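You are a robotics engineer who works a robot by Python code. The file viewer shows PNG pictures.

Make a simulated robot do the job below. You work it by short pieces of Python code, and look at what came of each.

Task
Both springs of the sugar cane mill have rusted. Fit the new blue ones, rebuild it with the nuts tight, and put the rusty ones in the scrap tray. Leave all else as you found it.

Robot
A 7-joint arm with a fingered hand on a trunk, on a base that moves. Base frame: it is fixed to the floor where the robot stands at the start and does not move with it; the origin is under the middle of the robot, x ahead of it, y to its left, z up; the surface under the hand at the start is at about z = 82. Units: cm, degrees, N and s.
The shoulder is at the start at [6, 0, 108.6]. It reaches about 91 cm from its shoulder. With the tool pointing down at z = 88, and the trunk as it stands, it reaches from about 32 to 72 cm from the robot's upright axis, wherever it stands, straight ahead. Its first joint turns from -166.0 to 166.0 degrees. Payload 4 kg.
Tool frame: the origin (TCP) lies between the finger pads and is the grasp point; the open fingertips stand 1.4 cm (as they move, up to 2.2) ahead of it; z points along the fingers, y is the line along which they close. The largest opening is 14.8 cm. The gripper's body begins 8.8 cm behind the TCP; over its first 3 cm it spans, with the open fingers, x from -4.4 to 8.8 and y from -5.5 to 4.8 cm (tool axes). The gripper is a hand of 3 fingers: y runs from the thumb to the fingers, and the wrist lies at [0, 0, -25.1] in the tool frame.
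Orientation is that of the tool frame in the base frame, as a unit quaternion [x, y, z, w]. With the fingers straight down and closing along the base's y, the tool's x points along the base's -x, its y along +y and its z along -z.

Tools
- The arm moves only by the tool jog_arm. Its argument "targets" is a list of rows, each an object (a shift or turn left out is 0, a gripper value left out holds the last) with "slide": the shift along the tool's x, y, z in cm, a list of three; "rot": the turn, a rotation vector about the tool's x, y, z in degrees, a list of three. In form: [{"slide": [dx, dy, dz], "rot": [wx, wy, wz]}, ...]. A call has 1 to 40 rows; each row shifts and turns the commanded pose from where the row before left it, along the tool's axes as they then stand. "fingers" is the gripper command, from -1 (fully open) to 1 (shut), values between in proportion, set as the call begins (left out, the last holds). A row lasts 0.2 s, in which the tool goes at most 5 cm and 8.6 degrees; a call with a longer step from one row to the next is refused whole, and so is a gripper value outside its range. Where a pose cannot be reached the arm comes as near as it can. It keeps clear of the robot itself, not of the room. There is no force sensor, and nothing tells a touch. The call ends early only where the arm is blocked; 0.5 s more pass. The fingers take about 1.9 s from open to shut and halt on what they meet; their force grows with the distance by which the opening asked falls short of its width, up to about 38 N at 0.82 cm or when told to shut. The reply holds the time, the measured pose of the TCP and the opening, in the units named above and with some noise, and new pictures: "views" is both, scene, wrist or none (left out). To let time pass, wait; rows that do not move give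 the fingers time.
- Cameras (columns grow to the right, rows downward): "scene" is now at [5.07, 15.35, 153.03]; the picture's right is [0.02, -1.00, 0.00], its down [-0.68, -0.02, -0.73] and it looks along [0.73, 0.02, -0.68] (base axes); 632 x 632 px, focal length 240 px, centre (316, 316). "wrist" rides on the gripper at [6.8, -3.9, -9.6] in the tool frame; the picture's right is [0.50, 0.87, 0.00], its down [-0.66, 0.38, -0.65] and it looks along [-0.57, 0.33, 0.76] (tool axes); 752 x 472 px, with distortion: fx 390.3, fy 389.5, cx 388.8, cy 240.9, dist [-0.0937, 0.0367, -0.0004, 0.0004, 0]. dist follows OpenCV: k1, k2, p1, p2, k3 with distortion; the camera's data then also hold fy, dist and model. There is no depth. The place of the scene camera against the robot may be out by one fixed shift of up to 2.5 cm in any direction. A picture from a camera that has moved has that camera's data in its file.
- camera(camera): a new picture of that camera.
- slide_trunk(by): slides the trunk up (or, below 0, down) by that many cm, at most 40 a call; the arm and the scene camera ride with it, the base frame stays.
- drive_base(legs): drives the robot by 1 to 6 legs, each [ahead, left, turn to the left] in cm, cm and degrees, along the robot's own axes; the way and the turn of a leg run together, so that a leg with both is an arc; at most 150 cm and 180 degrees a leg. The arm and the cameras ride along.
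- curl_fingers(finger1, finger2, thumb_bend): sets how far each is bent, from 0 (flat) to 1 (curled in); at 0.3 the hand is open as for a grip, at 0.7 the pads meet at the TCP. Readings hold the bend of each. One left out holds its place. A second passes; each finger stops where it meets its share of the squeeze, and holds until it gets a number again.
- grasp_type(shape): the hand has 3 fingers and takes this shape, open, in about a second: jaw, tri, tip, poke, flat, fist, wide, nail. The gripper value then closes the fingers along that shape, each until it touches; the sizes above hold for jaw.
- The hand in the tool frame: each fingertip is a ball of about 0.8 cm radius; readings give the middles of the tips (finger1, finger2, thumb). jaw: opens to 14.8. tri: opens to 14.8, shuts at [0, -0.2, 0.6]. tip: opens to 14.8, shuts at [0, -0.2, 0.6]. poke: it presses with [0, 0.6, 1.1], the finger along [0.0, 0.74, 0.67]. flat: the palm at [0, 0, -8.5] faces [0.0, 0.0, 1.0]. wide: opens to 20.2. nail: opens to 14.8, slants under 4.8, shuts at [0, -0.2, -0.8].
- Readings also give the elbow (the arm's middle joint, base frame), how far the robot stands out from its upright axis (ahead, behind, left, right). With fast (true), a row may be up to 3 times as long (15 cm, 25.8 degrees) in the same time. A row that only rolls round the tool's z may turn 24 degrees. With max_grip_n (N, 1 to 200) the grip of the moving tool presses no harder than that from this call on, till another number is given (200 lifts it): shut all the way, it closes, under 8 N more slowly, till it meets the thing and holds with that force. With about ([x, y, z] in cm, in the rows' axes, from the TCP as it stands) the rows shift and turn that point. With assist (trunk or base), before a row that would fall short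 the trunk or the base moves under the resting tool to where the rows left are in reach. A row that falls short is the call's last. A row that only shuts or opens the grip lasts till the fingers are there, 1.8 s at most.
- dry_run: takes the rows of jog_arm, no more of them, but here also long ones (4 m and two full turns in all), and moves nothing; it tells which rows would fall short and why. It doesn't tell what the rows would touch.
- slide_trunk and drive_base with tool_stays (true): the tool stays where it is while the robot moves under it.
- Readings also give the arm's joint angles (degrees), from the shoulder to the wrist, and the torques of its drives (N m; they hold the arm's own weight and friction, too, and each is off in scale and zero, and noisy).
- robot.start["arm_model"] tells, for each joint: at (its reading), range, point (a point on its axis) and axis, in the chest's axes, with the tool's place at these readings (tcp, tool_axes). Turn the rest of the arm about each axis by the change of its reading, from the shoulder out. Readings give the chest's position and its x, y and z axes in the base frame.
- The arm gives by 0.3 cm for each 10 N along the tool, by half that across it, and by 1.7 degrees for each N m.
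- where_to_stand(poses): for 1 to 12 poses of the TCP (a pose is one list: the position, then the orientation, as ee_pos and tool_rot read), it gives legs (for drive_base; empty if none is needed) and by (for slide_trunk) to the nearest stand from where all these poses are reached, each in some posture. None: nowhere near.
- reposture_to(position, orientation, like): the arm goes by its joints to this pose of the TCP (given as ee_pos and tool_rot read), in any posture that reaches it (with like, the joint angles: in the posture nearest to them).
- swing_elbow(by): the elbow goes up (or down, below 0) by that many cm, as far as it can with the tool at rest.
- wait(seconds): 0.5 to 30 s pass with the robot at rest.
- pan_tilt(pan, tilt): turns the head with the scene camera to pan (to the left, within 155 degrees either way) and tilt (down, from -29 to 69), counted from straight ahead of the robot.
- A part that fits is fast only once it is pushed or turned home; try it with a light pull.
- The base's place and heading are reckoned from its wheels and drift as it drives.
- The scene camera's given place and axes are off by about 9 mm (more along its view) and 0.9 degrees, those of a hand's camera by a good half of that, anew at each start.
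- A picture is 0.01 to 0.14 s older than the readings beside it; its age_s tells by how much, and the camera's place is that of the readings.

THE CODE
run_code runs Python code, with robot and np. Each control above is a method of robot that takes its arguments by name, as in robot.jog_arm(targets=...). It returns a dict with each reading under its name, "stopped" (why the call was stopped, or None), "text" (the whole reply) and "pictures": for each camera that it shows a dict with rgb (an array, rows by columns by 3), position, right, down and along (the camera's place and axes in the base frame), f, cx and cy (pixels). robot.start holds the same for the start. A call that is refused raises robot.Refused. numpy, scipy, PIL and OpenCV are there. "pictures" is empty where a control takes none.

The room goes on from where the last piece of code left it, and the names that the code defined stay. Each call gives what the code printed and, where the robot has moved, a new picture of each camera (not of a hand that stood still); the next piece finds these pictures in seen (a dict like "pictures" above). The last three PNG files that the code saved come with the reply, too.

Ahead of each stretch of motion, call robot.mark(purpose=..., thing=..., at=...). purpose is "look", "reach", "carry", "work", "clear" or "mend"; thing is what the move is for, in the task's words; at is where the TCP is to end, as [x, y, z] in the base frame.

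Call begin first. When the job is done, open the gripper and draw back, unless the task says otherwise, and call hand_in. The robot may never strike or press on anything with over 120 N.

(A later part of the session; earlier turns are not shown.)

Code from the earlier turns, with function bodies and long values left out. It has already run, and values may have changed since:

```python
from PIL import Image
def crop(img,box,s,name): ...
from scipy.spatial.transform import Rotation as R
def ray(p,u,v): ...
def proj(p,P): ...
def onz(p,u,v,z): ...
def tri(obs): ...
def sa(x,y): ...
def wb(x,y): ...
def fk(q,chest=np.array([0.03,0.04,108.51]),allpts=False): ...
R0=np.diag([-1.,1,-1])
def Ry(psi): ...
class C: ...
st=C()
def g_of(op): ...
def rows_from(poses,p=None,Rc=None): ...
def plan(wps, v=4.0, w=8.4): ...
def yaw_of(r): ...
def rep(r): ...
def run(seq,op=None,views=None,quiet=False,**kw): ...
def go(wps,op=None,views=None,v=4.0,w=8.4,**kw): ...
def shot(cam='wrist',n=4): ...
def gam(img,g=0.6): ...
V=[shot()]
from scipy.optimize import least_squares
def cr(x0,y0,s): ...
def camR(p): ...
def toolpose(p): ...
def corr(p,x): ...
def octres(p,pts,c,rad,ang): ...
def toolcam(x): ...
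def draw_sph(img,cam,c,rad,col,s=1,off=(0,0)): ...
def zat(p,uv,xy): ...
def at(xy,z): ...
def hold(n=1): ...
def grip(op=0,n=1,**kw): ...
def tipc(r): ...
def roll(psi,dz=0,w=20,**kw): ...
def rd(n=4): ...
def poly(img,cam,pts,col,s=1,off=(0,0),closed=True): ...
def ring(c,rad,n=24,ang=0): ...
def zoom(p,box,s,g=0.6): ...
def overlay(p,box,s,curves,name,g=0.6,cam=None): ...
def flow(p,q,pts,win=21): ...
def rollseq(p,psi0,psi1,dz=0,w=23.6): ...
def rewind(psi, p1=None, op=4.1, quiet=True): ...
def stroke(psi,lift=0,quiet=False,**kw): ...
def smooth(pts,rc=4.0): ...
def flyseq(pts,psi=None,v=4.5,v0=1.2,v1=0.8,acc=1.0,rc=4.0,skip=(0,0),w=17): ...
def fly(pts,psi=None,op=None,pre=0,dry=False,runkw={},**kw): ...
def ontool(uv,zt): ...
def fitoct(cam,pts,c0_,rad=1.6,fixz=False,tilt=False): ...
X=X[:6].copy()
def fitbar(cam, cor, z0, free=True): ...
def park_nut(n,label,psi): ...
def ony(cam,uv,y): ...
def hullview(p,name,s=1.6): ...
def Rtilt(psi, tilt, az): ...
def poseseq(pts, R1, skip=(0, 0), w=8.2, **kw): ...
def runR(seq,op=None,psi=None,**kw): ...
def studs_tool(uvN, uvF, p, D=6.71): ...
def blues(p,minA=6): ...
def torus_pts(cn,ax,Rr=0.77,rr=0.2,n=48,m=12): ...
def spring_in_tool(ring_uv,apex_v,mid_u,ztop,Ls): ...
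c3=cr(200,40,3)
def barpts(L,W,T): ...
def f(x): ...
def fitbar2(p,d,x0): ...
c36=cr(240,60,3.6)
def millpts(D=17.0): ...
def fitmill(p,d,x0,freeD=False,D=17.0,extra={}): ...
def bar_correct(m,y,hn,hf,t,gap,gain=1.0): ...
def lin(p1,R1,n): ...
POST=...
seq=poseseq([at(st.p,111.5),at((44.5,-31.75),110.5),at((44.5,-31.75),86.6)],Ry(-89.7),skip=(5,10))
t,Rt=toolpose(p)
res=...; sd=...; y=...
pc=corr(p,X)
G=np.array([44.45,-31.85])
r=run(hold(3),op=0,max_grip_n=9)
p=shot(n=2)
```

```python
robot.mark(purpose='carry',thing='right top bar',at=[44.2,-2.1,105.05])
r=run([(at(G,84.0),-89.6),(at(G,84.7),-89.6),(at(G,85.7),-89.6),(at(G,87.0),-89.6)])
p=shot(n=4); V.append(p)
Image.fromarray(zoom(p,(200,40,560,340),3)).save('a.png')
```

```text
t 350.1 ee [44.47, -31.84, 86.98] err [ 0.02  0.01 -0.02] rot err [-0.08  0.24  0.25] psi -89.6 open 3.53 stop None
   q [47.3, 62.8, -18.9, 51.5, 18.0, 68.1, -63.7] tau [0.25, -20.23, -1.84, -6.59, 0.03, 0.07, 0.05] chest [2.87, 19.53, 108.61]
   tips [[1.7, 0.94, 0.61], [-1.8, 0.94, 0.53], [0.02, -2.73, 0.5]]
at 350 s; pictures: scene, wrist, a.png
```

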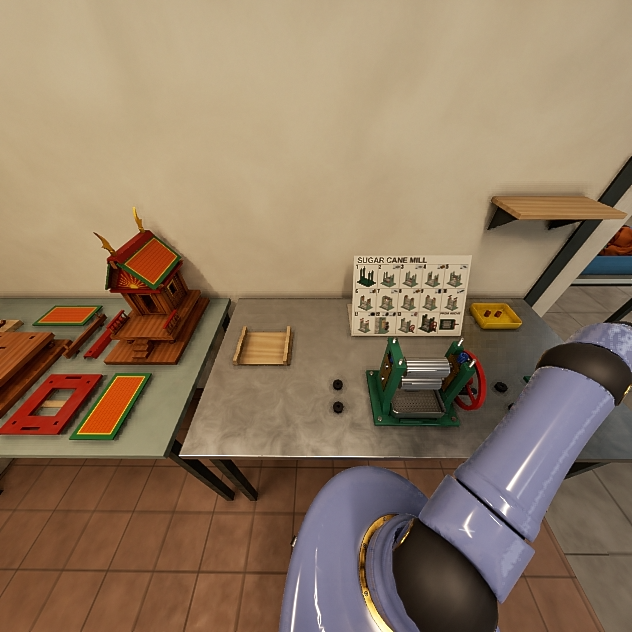

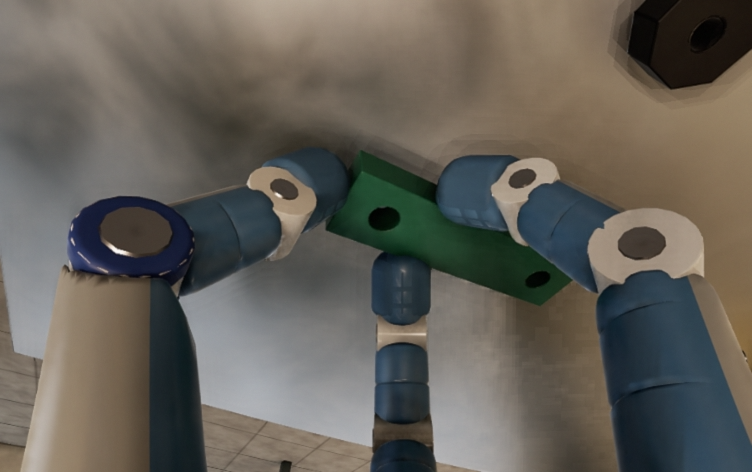

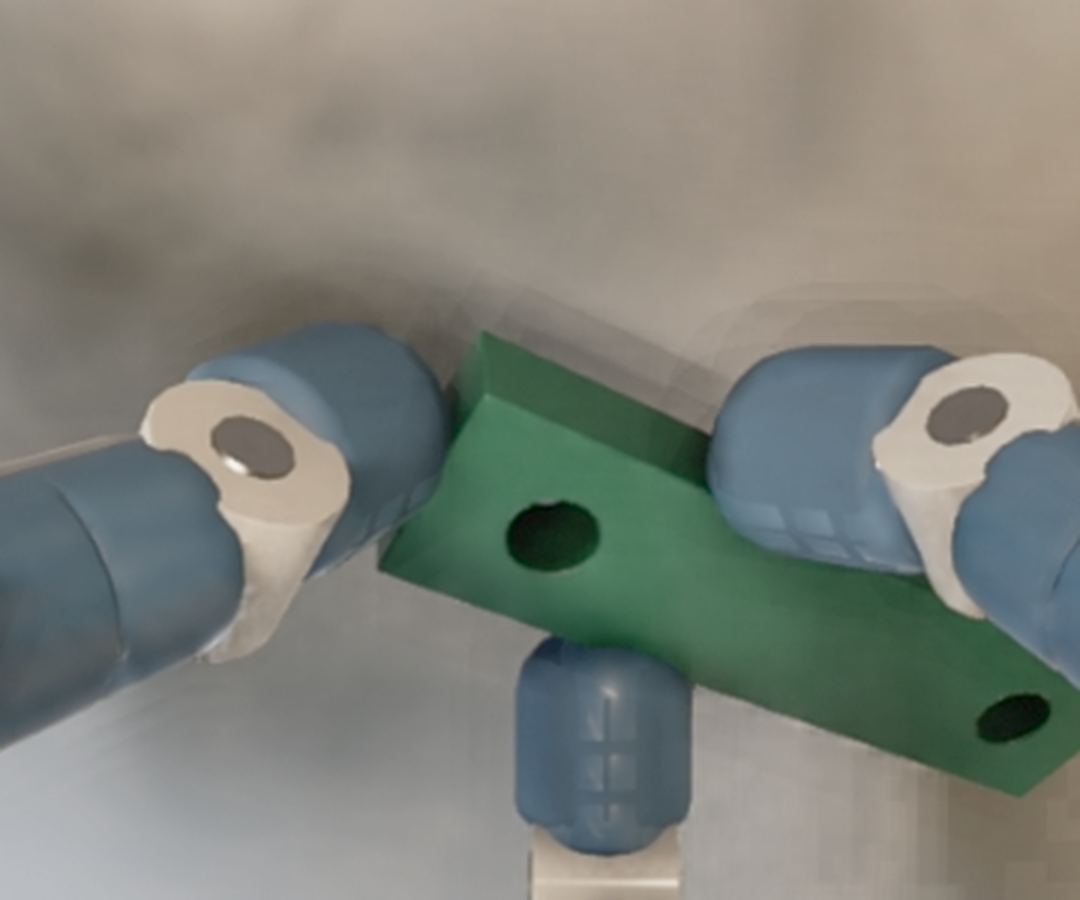

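```python
p=V[-1]; t,Rt=toolpose(p)
y,hn,hf,res,sd=fitbar2(p,dict(nl=c3(487,393),nlb=c3(484,331),nr=c3(378,568),fr=c3(1022,797),hn=c3(552,536),hf=c3(1013,717)),[46.7,-31.7,86.3,0,0,5])
print(y,res,sd,'rel',y[:3]-t)
q=shot(n=4)
print(flow(p,q,[c3(484,331),c3(378,568),c3(1022,797),c3(552,536),c3(1013,717)]))
r=robot.camera(camera='wrist'); print(r['text'])
```

```text
[ 47.22 -31.9   86.45   0.18  -0.48   5.78] [-0.3  0.4 -0.5 -0.3  0.3 -0.  -0.1  0.1  0.7 -0.2 -0.1  0.1 -0.   0.3] [0.02 0.03 0.04 0.19 0.68 0.3 ] rel [ 2.59 -0.02 -0.54]
[[-0.05 -0.31]
 [-0.03  0.07]
 [ 0.2   0.17]
 [ 0.06 -0.01]
 [-0.01  0.  ]]
taken
at 350 s; pictures: none, as the robot has not moved
```

```python
p0=V[-1]
R1=R.from_euler('z',-1.0,degrees=True).as_matrix()@R.from_euler('y',-5.6,degrees=True).as_matrix()@st.R
seq=poseseq([at((44.1,-31.5),94)],R1,v=2.0,v0=0.7,v1=0.7,acc=0.4)
print(len(seq))
r=runR(seq,psi=-90.6)
p=shot(n=4); V.append(p)
print(flow(p0,p,[c3(484,331),c3(378,568),c3(1022,797),c3(552,536),c3(1013,717)],11))
Image.fromarray(zoom(p,(200,40,560,340),3)).save('a.png')
```

```text
6
t 351.8 ee [44.27, -31.46, 93.98] err [ 0.17  0.04 -0.02] rot err [0.14 0.17 0.2 ] psi -90.6 open 3.52 stop None
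   q [49.1, 53.6, -17.2, 56.7, 19.8, 69.3, -65.6] tau [0.78, -18.85, -1.45, -6.85, 0.18, -0.05, -0.01] chest [2.86, 19.53, 108.61]
   tips [[1.63, 1.01, 0.56], [-1.81, 0.97, 0.44], [0.01, -2.7, 0.47]]
[[-18.27  13.78]
 [  2.23   0.74]
 [ -0.65  -0.53]
 [  1.86   0.1 ]
 [  0.73   0.26]]
at 352 s; pictures: scene, wrist, a.png
```

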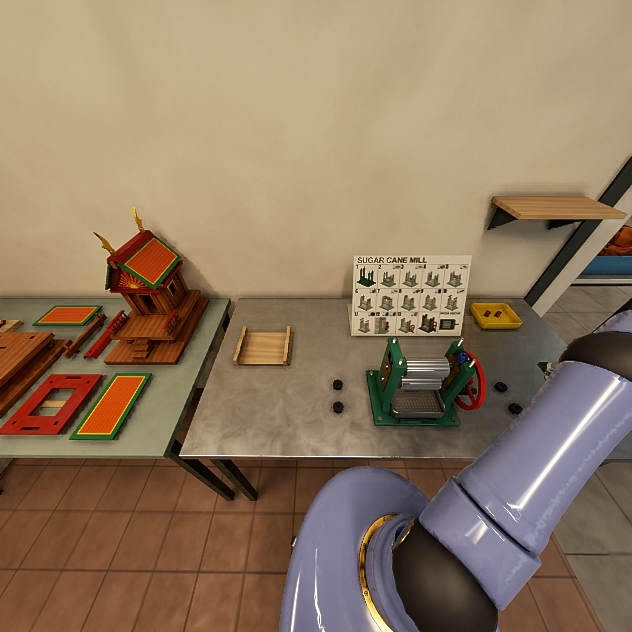

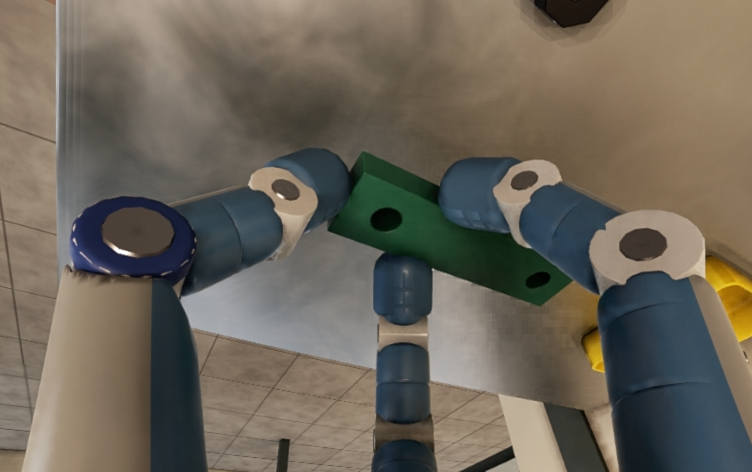

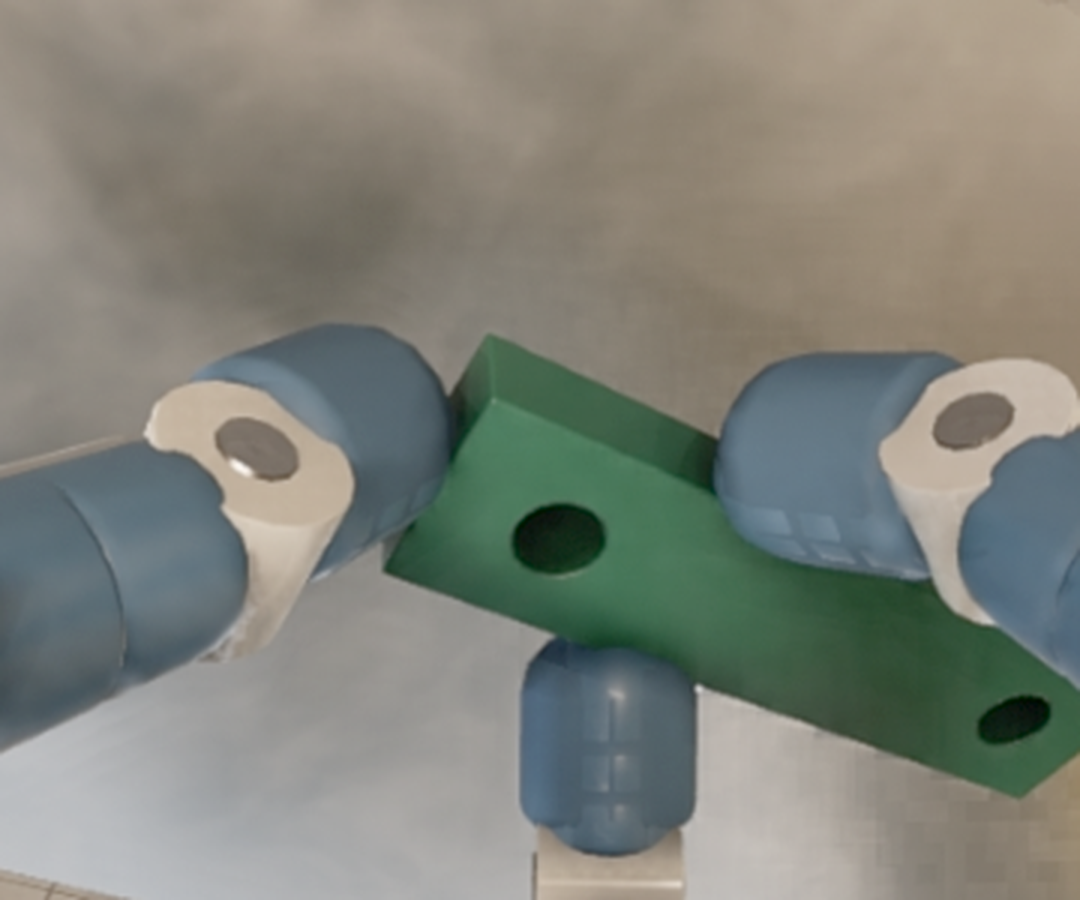

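```python
p0=V[-1]
seq=poseseq([at((44.0,-29),110.5),at((43.75,-2.1),110.0)],st.R.copy(),v=3.5,v0=0.8,v1=0.7,acc=0.5,rc=7)
print(len(seq))
r=runR(seq,psi=-90.6)
p=shot(n=4); V.append(p)
Image.fromarray(zoom(p,(240,60,600,340),3)).save('a.png')
```

```text
17
t 355.6 ee [43.76, -2.08, 109.94] err [ 0.01  0.02 -0.06] rot err [0.06 0.09 0.2 ] psi -90.6 open 3.49 stop None
   q [20.8, 6.3, -13.8, 102.3, 4.9, 67.2, -35.8] tau [0.47, -9.11, -0.34, -6.91, 0.16, -0.06, -0.01] chest [2.86, 19.56, 108.61]
   tips [[1.63, 1.01, 0.56], [-1.81, 0.97, 0.44], [0.01, -2.7, 0.47]]
at 356 s; pictures: scene, wrist, a.png
```

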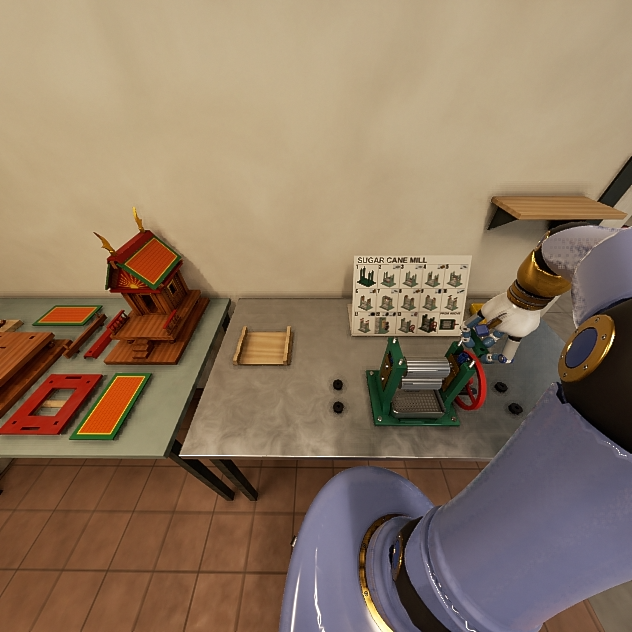

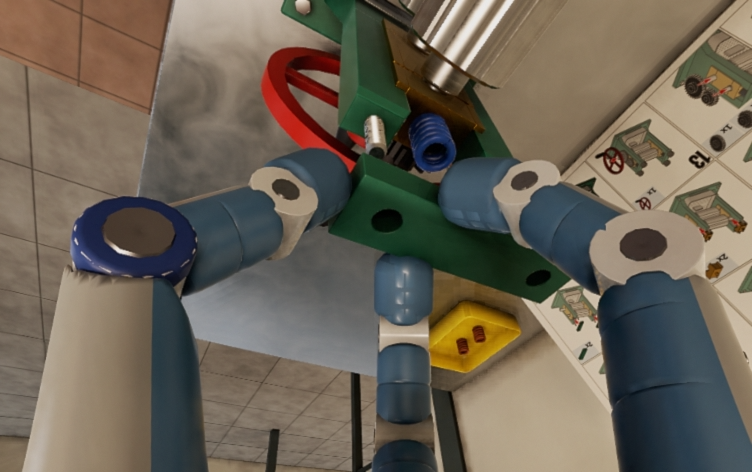

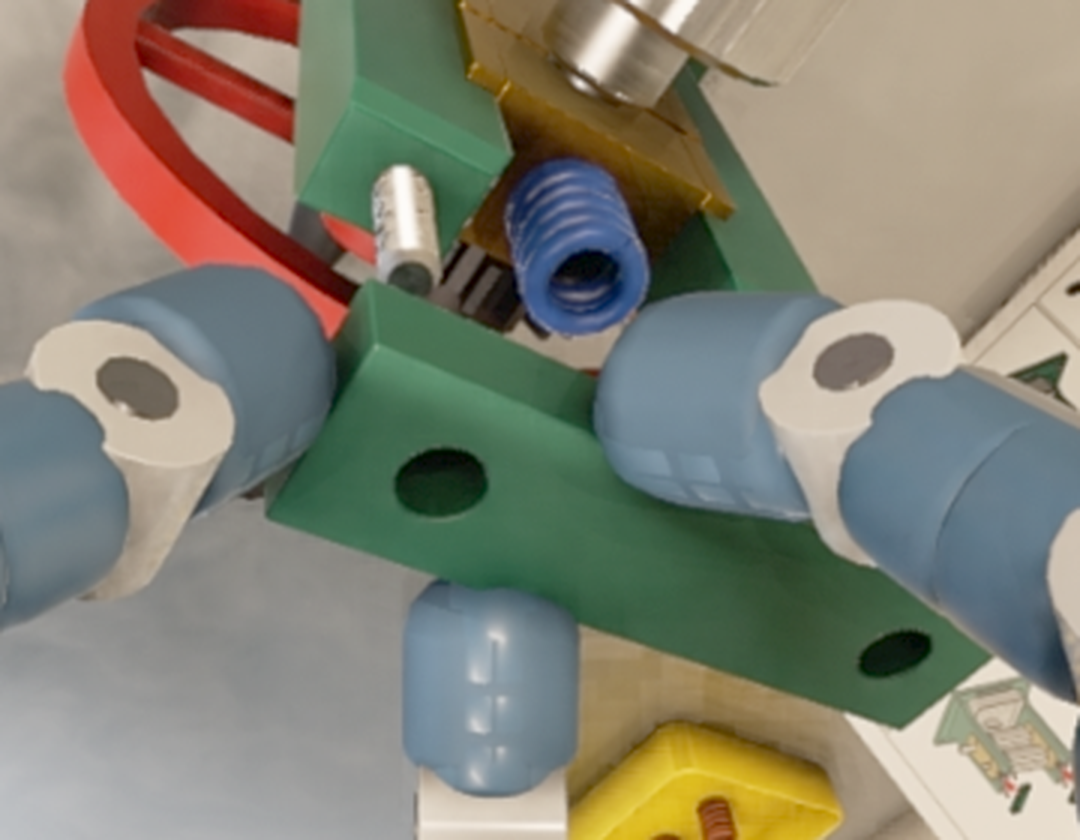

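```python
p=V[-1]
Image.fromarray(zoom(p,(320,70,430,180),10)).save('a.png')
Image.fromarray(zoom(p,(315,140,425,250),10)).save('b.png')
Image.fromarray(zoom(p,(490,230,600,320),10)).save('c.png')
```

```text
at 356 s; pictures: a.png, b.png, c.png
```

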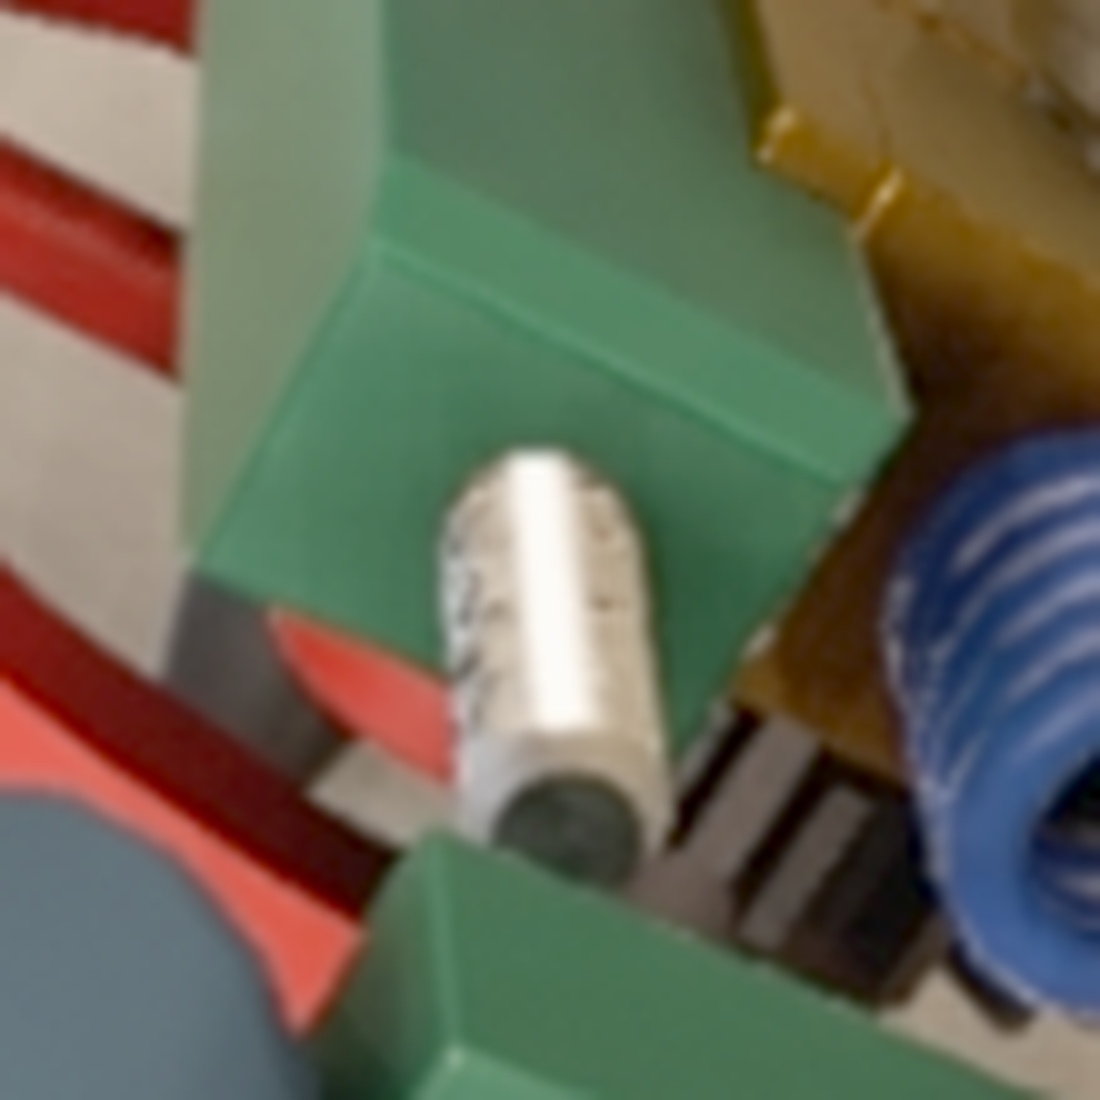

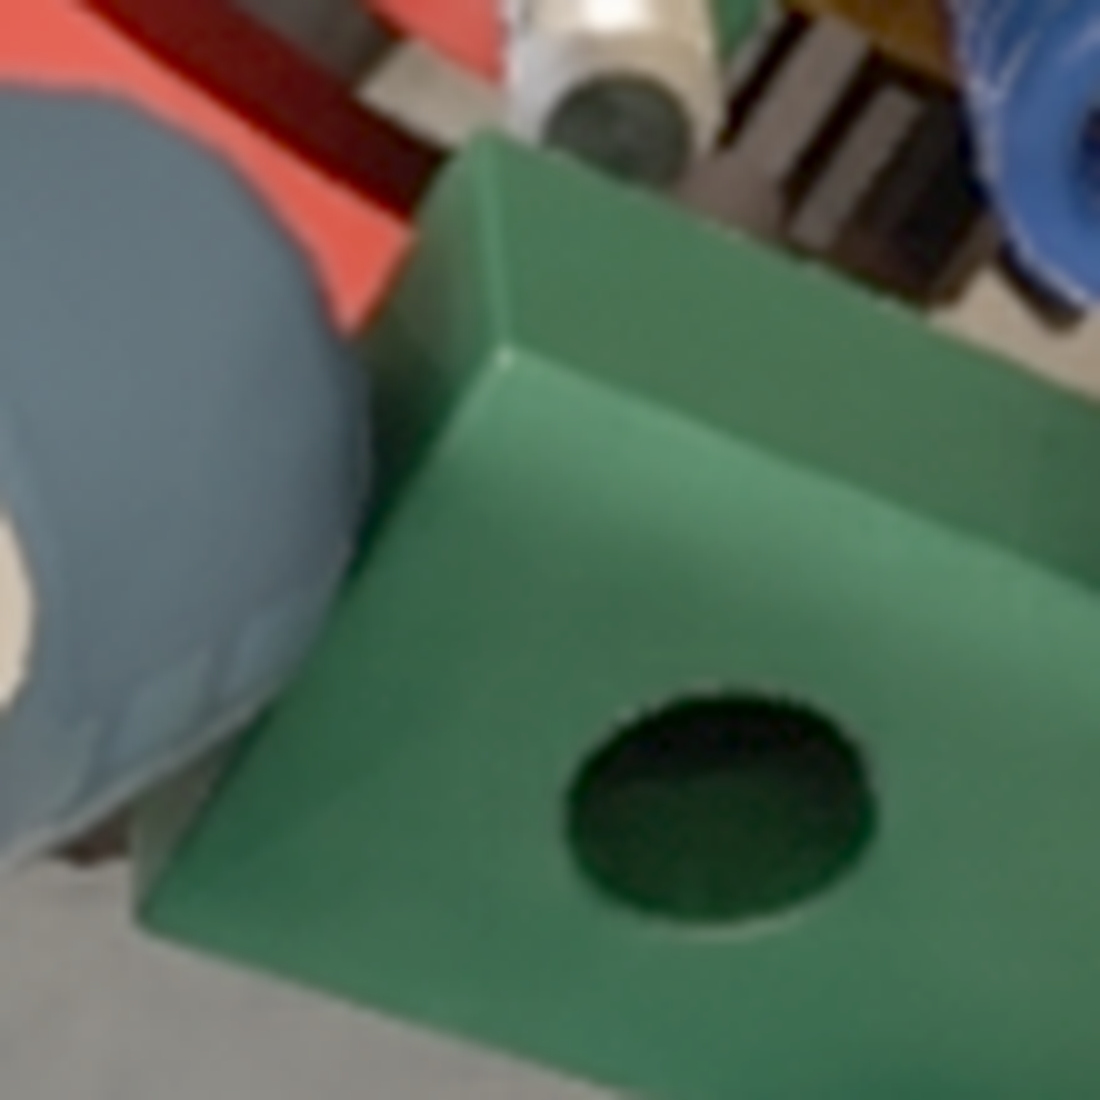

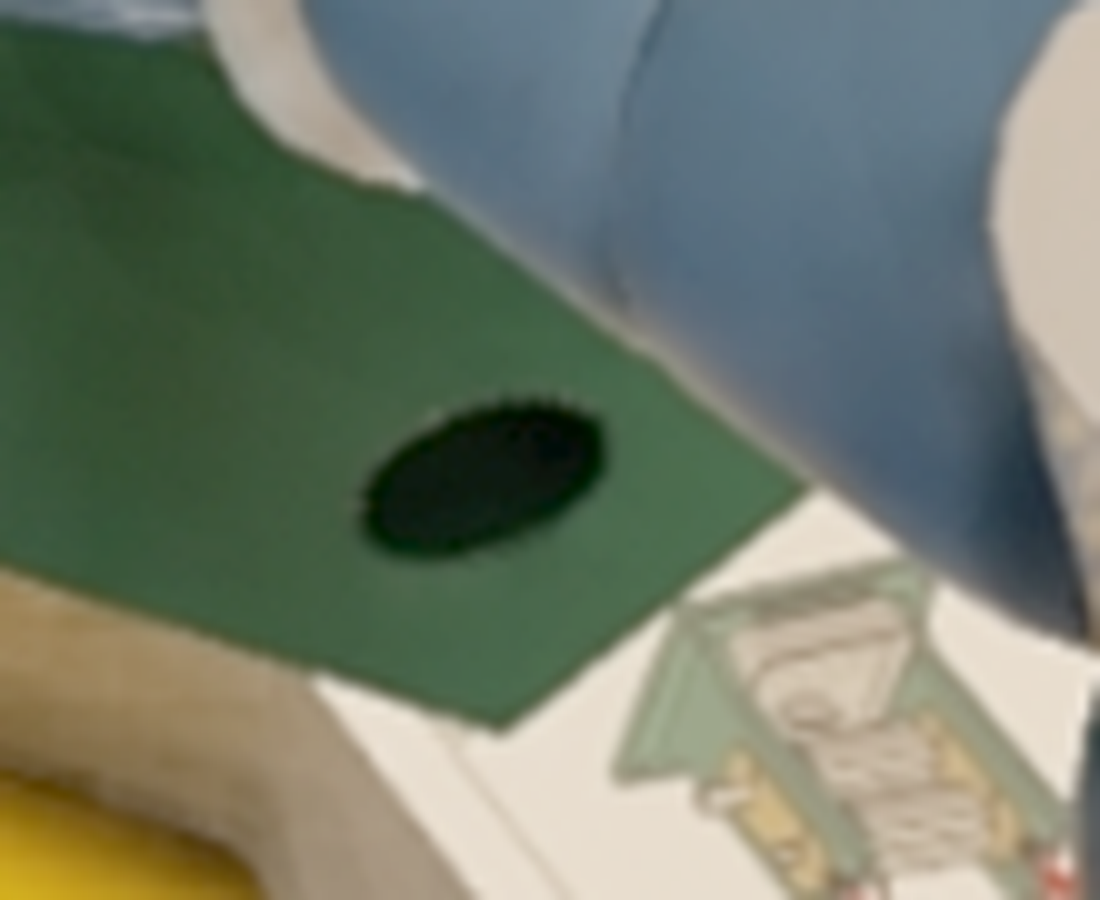

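```python
ca=cr(320,70,10); cb_=cr(315,140,10); cc=cr(490,230,10)
p=V[-1]; t,Rt=toolpose(p)
y,hn,hf,res,sd=fitbar2(p,dict(nl=cb_(505,352),nlb=cb_(484,127),nr=cb_(135,920),fr=cc(503,733),hn=cb_(720,810),hf=cc(485,481)),[46.4,-2,109.7,0,0,0])
print('bar',y,res,sd,'rel',y[:3]-t)
def fitmill2(p,d,zrel,sz=0.1,yaw=-0.8,syaw=0.3,extra=POST):
    pc=corr(p,X); t,_=toolpose(p)
    def f(y):
        M=millpts(17.0); M.update(extra); Rb=R.from_euler('z',y[3],degrees=True); out=[]
        for k,uv in d.items(): out+=list((proj(pc,Rb.apply(M[k])+y[:3])[0]-uv)/0.5)
        return out+[(y[2]-t[2]-zrel)/sz,(y[3]-yaw)/syaw]
    s=least_squares(f,[t[0]+2,t[1],t[2]+zrel,yaw]); return s.x,np.round(s.fun,1),np.sqrt(np.diag(np.linalg.inv(s.jac.T@s.jac)))
d=dict(NL=ca(567,832),p1=ca(378,243),p2=ca(848,487),p3=ca(195,570))
for sz in (5,0.1):
    m,res,sd=fitmill2(p,d,106.1-st.p[2],sz); print('mill',m,res,sd,'st',m[:3]-t+st.p)
print('holes mid - studs mid',(hn+hf)/2-m[:3])
print(t-st.p)
```

```text
bar [ 46.67  -2.09 109.79  -0.91   0.98   1.59] [-0.3  0.2 -0.1 -0.4  0.2  0.   0.2  0.1  0.4  0.1 -0.3 -0.   0.1  0.1] [0.02 0.03 0.04 0.18 0.66 0.28] rel [ 2.7  -0.05 -0.28]
mill [ 46.56  -2.08 106.05  -0.81] [ 1.1  1.3  0.3 -0.3 -1.7 -0.8  0.1 -0.4 -0.  -0. ] [0.03 0.05 0.11 0.26] st [ 46.34  -2.14 105.98]
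mill [ 46.54  -2.06 106.12  -0.81] [ 1.2  1.6  0.2 -0.6 -1.4 -0.8 -0.1 -0.3 -0.5 -0. ] [0.02 0.04 0.08 0.26] st [ 46.33  -2.12 106.05]
holes mid - studs mid [ 0.09 -0.02  2.52]
[0.22 0.06 0.07]
at 356 s; pictures: none, as the robot has not moved
```

```python
m,res,sd=fitmill2(p,d,106.1-st.p[2],0.1)
p1,R1=bar_correct(m,y,hn,hf,t,0.6)
print(p1)
PR0=p
r=runR(lin(p1,R1,3))
p=shot(n=4); V.append(p)
Image.fromarray(zoom(p,(320,80,430,190),10)).save('a.png')
Image.fromarray(zoom(p,(315,140,425,250),10)).save('b.png')
Image.fromarray(zoom(p,(490,230,600,320),10)).save('c.png')
```

```text
[ 43.62  -2.09 108.01]
t 356.6 ee [43.81, -2.04, 107.97] err [ 0.19  0.05 -0.04] rot err [0.15 0.14 0.18] psi -90.6 open 3.49 stop None
   q [21.3, 6.1, -13.9, 106.2, 6.4, 62.2, -37.4] tau [0.58, -9.92, -0.6, -6.76, 0.17, -0.18, -0.01] chest [2.86, 19.56, 108.61]
   tips [[1.63, 1.01, 0.56], [-1.81, 0.97, 0.44], [0.01, -2.7, 0.47]]
at 357 s; pictures: scene, wrist, a.png, b.png, c.png
```

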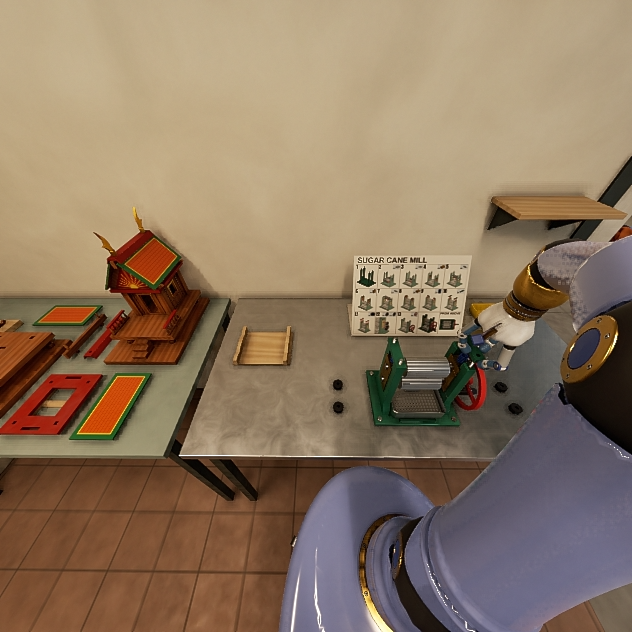

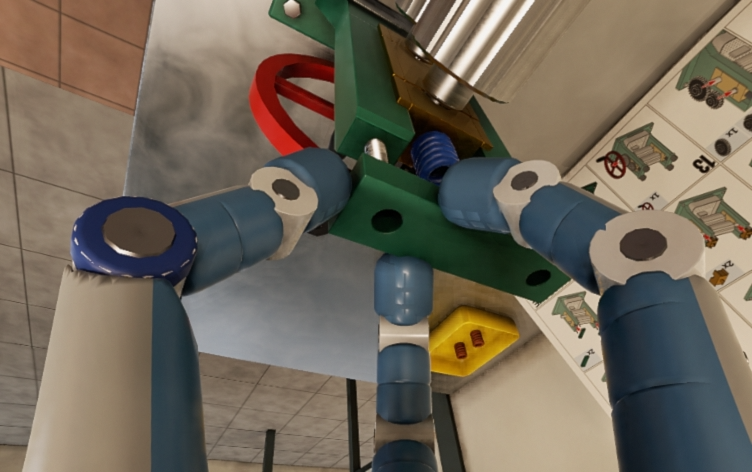

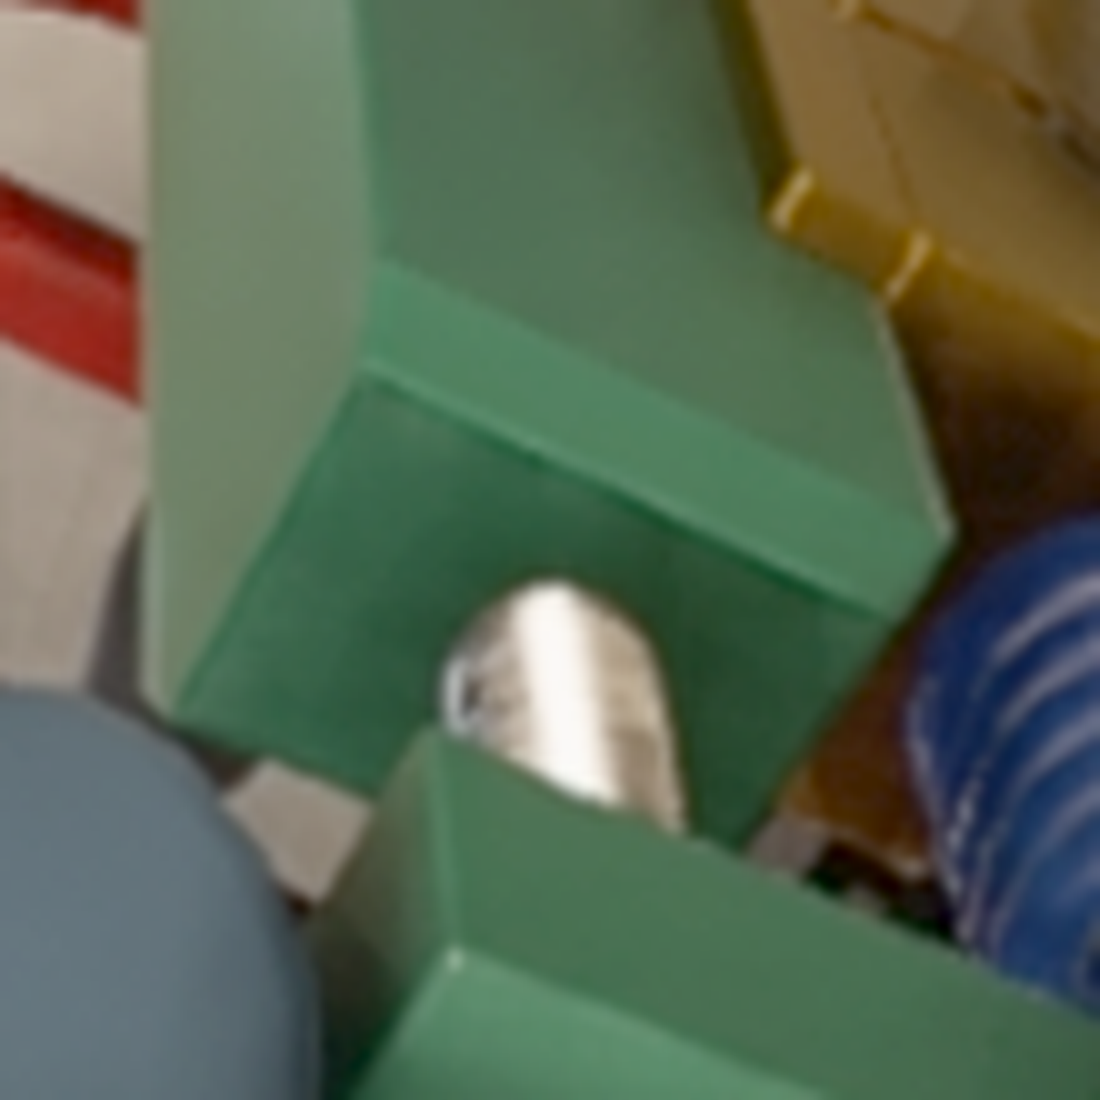

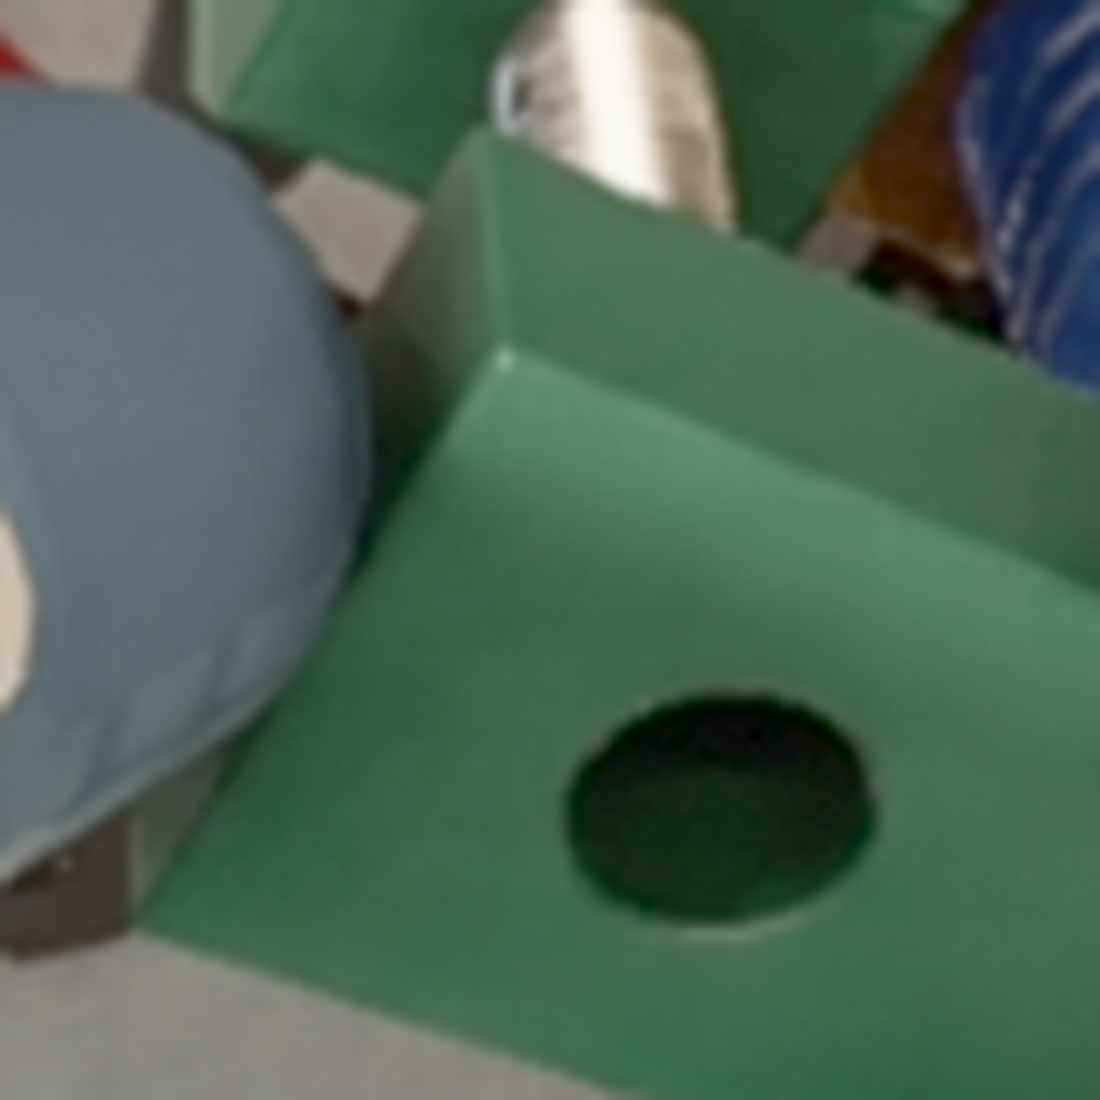

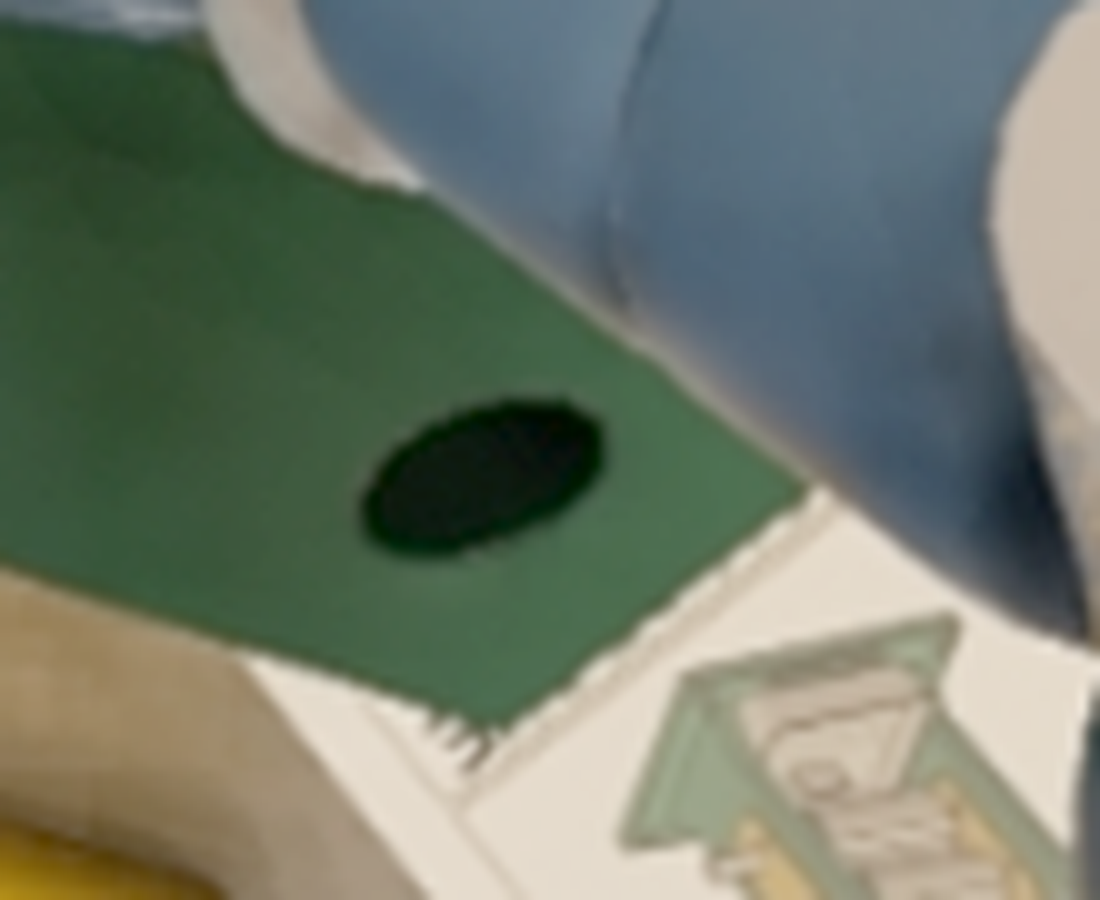

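```python
ca2=cr(320,80,10)
p=V[-1]; t,Rt=toolpose(p)
y,hn,hf,res,sd=fitbar2(p,dict(nl=cb_(505,354),nlb=cb_(484,127),nr=cb_(135,922),fr=cc(503,733),hn=cb_(720,812),hf=cc(485,480)),[46.4,-2,107.7,0,0,0])
print('bar',y,res,sd,'rel',y[:3]-t)
# post corners re-derived from the previous picture, so that their errors cancel
m0=m.copy(); pc0=corr(PR0,X); Rb=R.from_euler('z',m0[3],degrees=True)
NL0=onz(pc0,*ca(567,832),m0[2]); o0=NL0+Rb.apply([3.355,0,0])
P2={k:Rb.inv().apply(onz(pc0,*uv,m0[2]-2.48)-o0) for k,uv in dict(p1=ca(378,243),p2=ca(848,487),p3=ca(195,570)).items()}; print(P2)
d2=dict(p1=ca2(367,364),p2=ca2(892,620),p3=ca2(172,718))
for ex in (POST,P2):
  for sz in (5,0.1):
    m2,res,sd=fitmill2(p,d2,106.05-st.p[2],sz,extra=ex); Rb2=R.from_euler('z',m2[3],degrees=True)
    print('mill',m2,res,'st',m2[:3]-t+st.p,'near',hn-(m2[:3]+Rb2.apply([-3.355,0,0])),'far',hf-(m2[:3]+Rb2.apply([3.355,0,0])))
```

```text
bar [ 46.56  -2.05 107.84  -1.02   1.25   0.12] [-0.3  0.2 -0.2 -0.3  0.1  0.   0.1  0.1  0.5  0.  -0.3  0.1  0.1  0. ] [0.02 0.03 0.04 0.18 0.65 0.28] rel [ 2.71 -0.05 -0.19]
{'p1': array([-4.51,  0.79, -2.48]), 'p2': array([-2.28,  0.78, -2.48]), 'p3': array([-4.53, -0.84, -2.48])}
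mill [ 46.44  -1.92 106.28  -0.8 ] [ 1.2  0.1 -0.4 -0.8 -0.8  0.7  0.  -0. ] st [ 46.21  -2.01 106.26] near [ 0.12 -0.09  0.41] far [ 0.11 -0.12  0.39]
mill [ 46.48  -1.97 106.16  -0.8 ] [ 1.4  0.4 -1.2 -0.9 -0.3  0.4  0.9 -0. ] st [ 46.24  -2.06 106.14] near [ 0.08 -0.04  0.52] far [ 0.08 -0.06  0.51]
mill [ 46.43  -1.95 106.15  -0.81] [ 0.7  0.5 -0.1 -0.6 -0.7  0.2  0.  -0. ] st [ 46.19  -2.04 106.13] near [ 0.13 -0.06  0.53] far [ 0.13 -0.09  0.52]
mill [ 46.45  -1.97 106.11  -0.81] [ 0.8  0.6 -0.4 -0.7 -0.5  0.   0.4 -0. ] st [ 46.21  -2.06 106.09] near [ 0.11 -0.04  0.58] far [ 0.11 -0.07  0.56]
at 357 s; pictures: none, as the robot has not moved
```

```python
p0=V[-1]
p1=st.p+np.array([-0.10,0.05,-0.25])
seq=[(p1,st.R.copy())]+[(p1+np.array([0,0,-0.25*i]),st.R.copy()) for i in range(1,5)]
r=runR(seq)
p=shot(n=4); V.append(p)
Image.fromarray(zoom(p,(240,60,600,340),3)).save('a.png')
print(flow(p0,p,[cb_(505,354),cb_(135,922),cc(485,480)],11))
```

```text
t 357.9 ee [43.6, -2.08, 106.71] err [ 0.08 -0.04 -0.05] rot err [0.15 0.14 0.18] psi -90.6 open 3.49 stop None
   q [21.5, 6.6, -14.0, 108.0, 6.7, 60.0, -38.0] tau [0.22, -9.72, -0.5, -6.58, 0.09, -0.14, 0.06] chest [2.86, 19.55, 108.61]
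   tips [[1.63, 1.01, 0.56], [-1.74, 1.11, 0.48], [0.01, -2.7, 0.47]]
[[-73.52 -89.51]
 [  2.51   6.76]
 [  2.04  -1.09]]
at 358 s; pictures: scene, wrist, a.png
```

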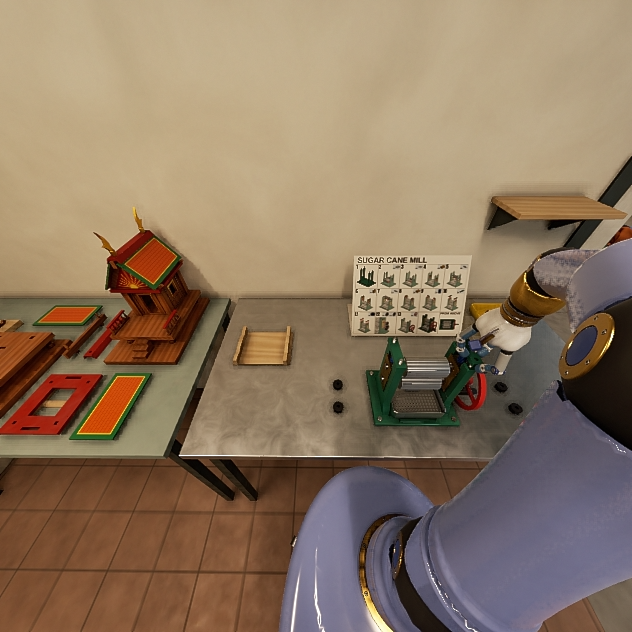

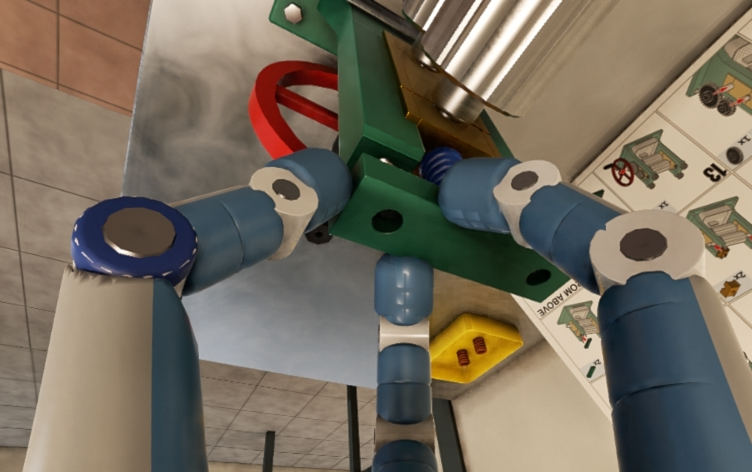

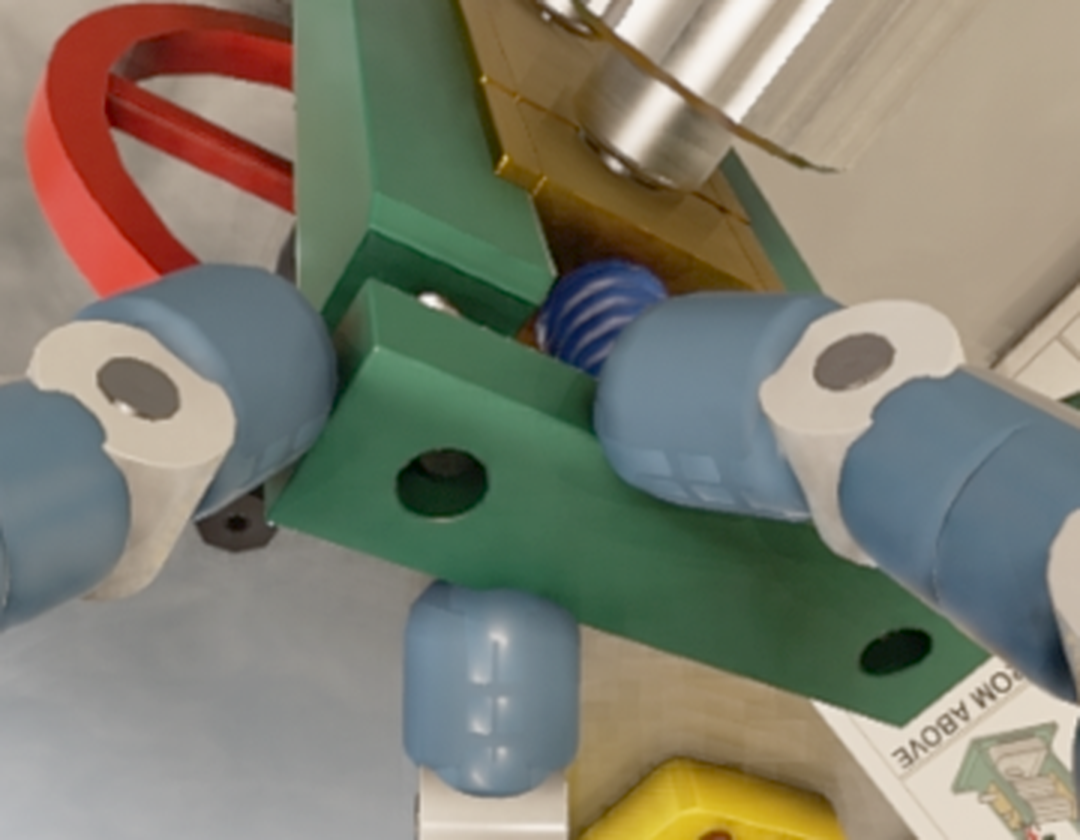

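```python
r=runR(lin(st.p+np.array([0,0,-1.72]),st.R,6))
p=shot(n=4); V.append(p)
Image.fromarray(zoom(p,(240,60,600,340),3)).save('a.png')
```

```text
t 359.4 ee [43.7, -2.11, 105.13] err [ 0.18 -0.07  0.09] rot err [0.15 0.14 0.18] psi -90.6 open 3.45 stop None
   q [21.5, 7.6, -13.9, 110.0, 7.1, 57.1, -38.5] tau [0.13, -10.04, -0.41, -6.26, 0.15, -0.17, 0.0] chest [2.86, 19.55, 108.61]
   tips [[1.63, 1.01, 0.56], [-1.74, 1.11, 0.48], [0.01, -2.7, 0.47]]
at 359 s; pictures: scene, wrist, a.png
```

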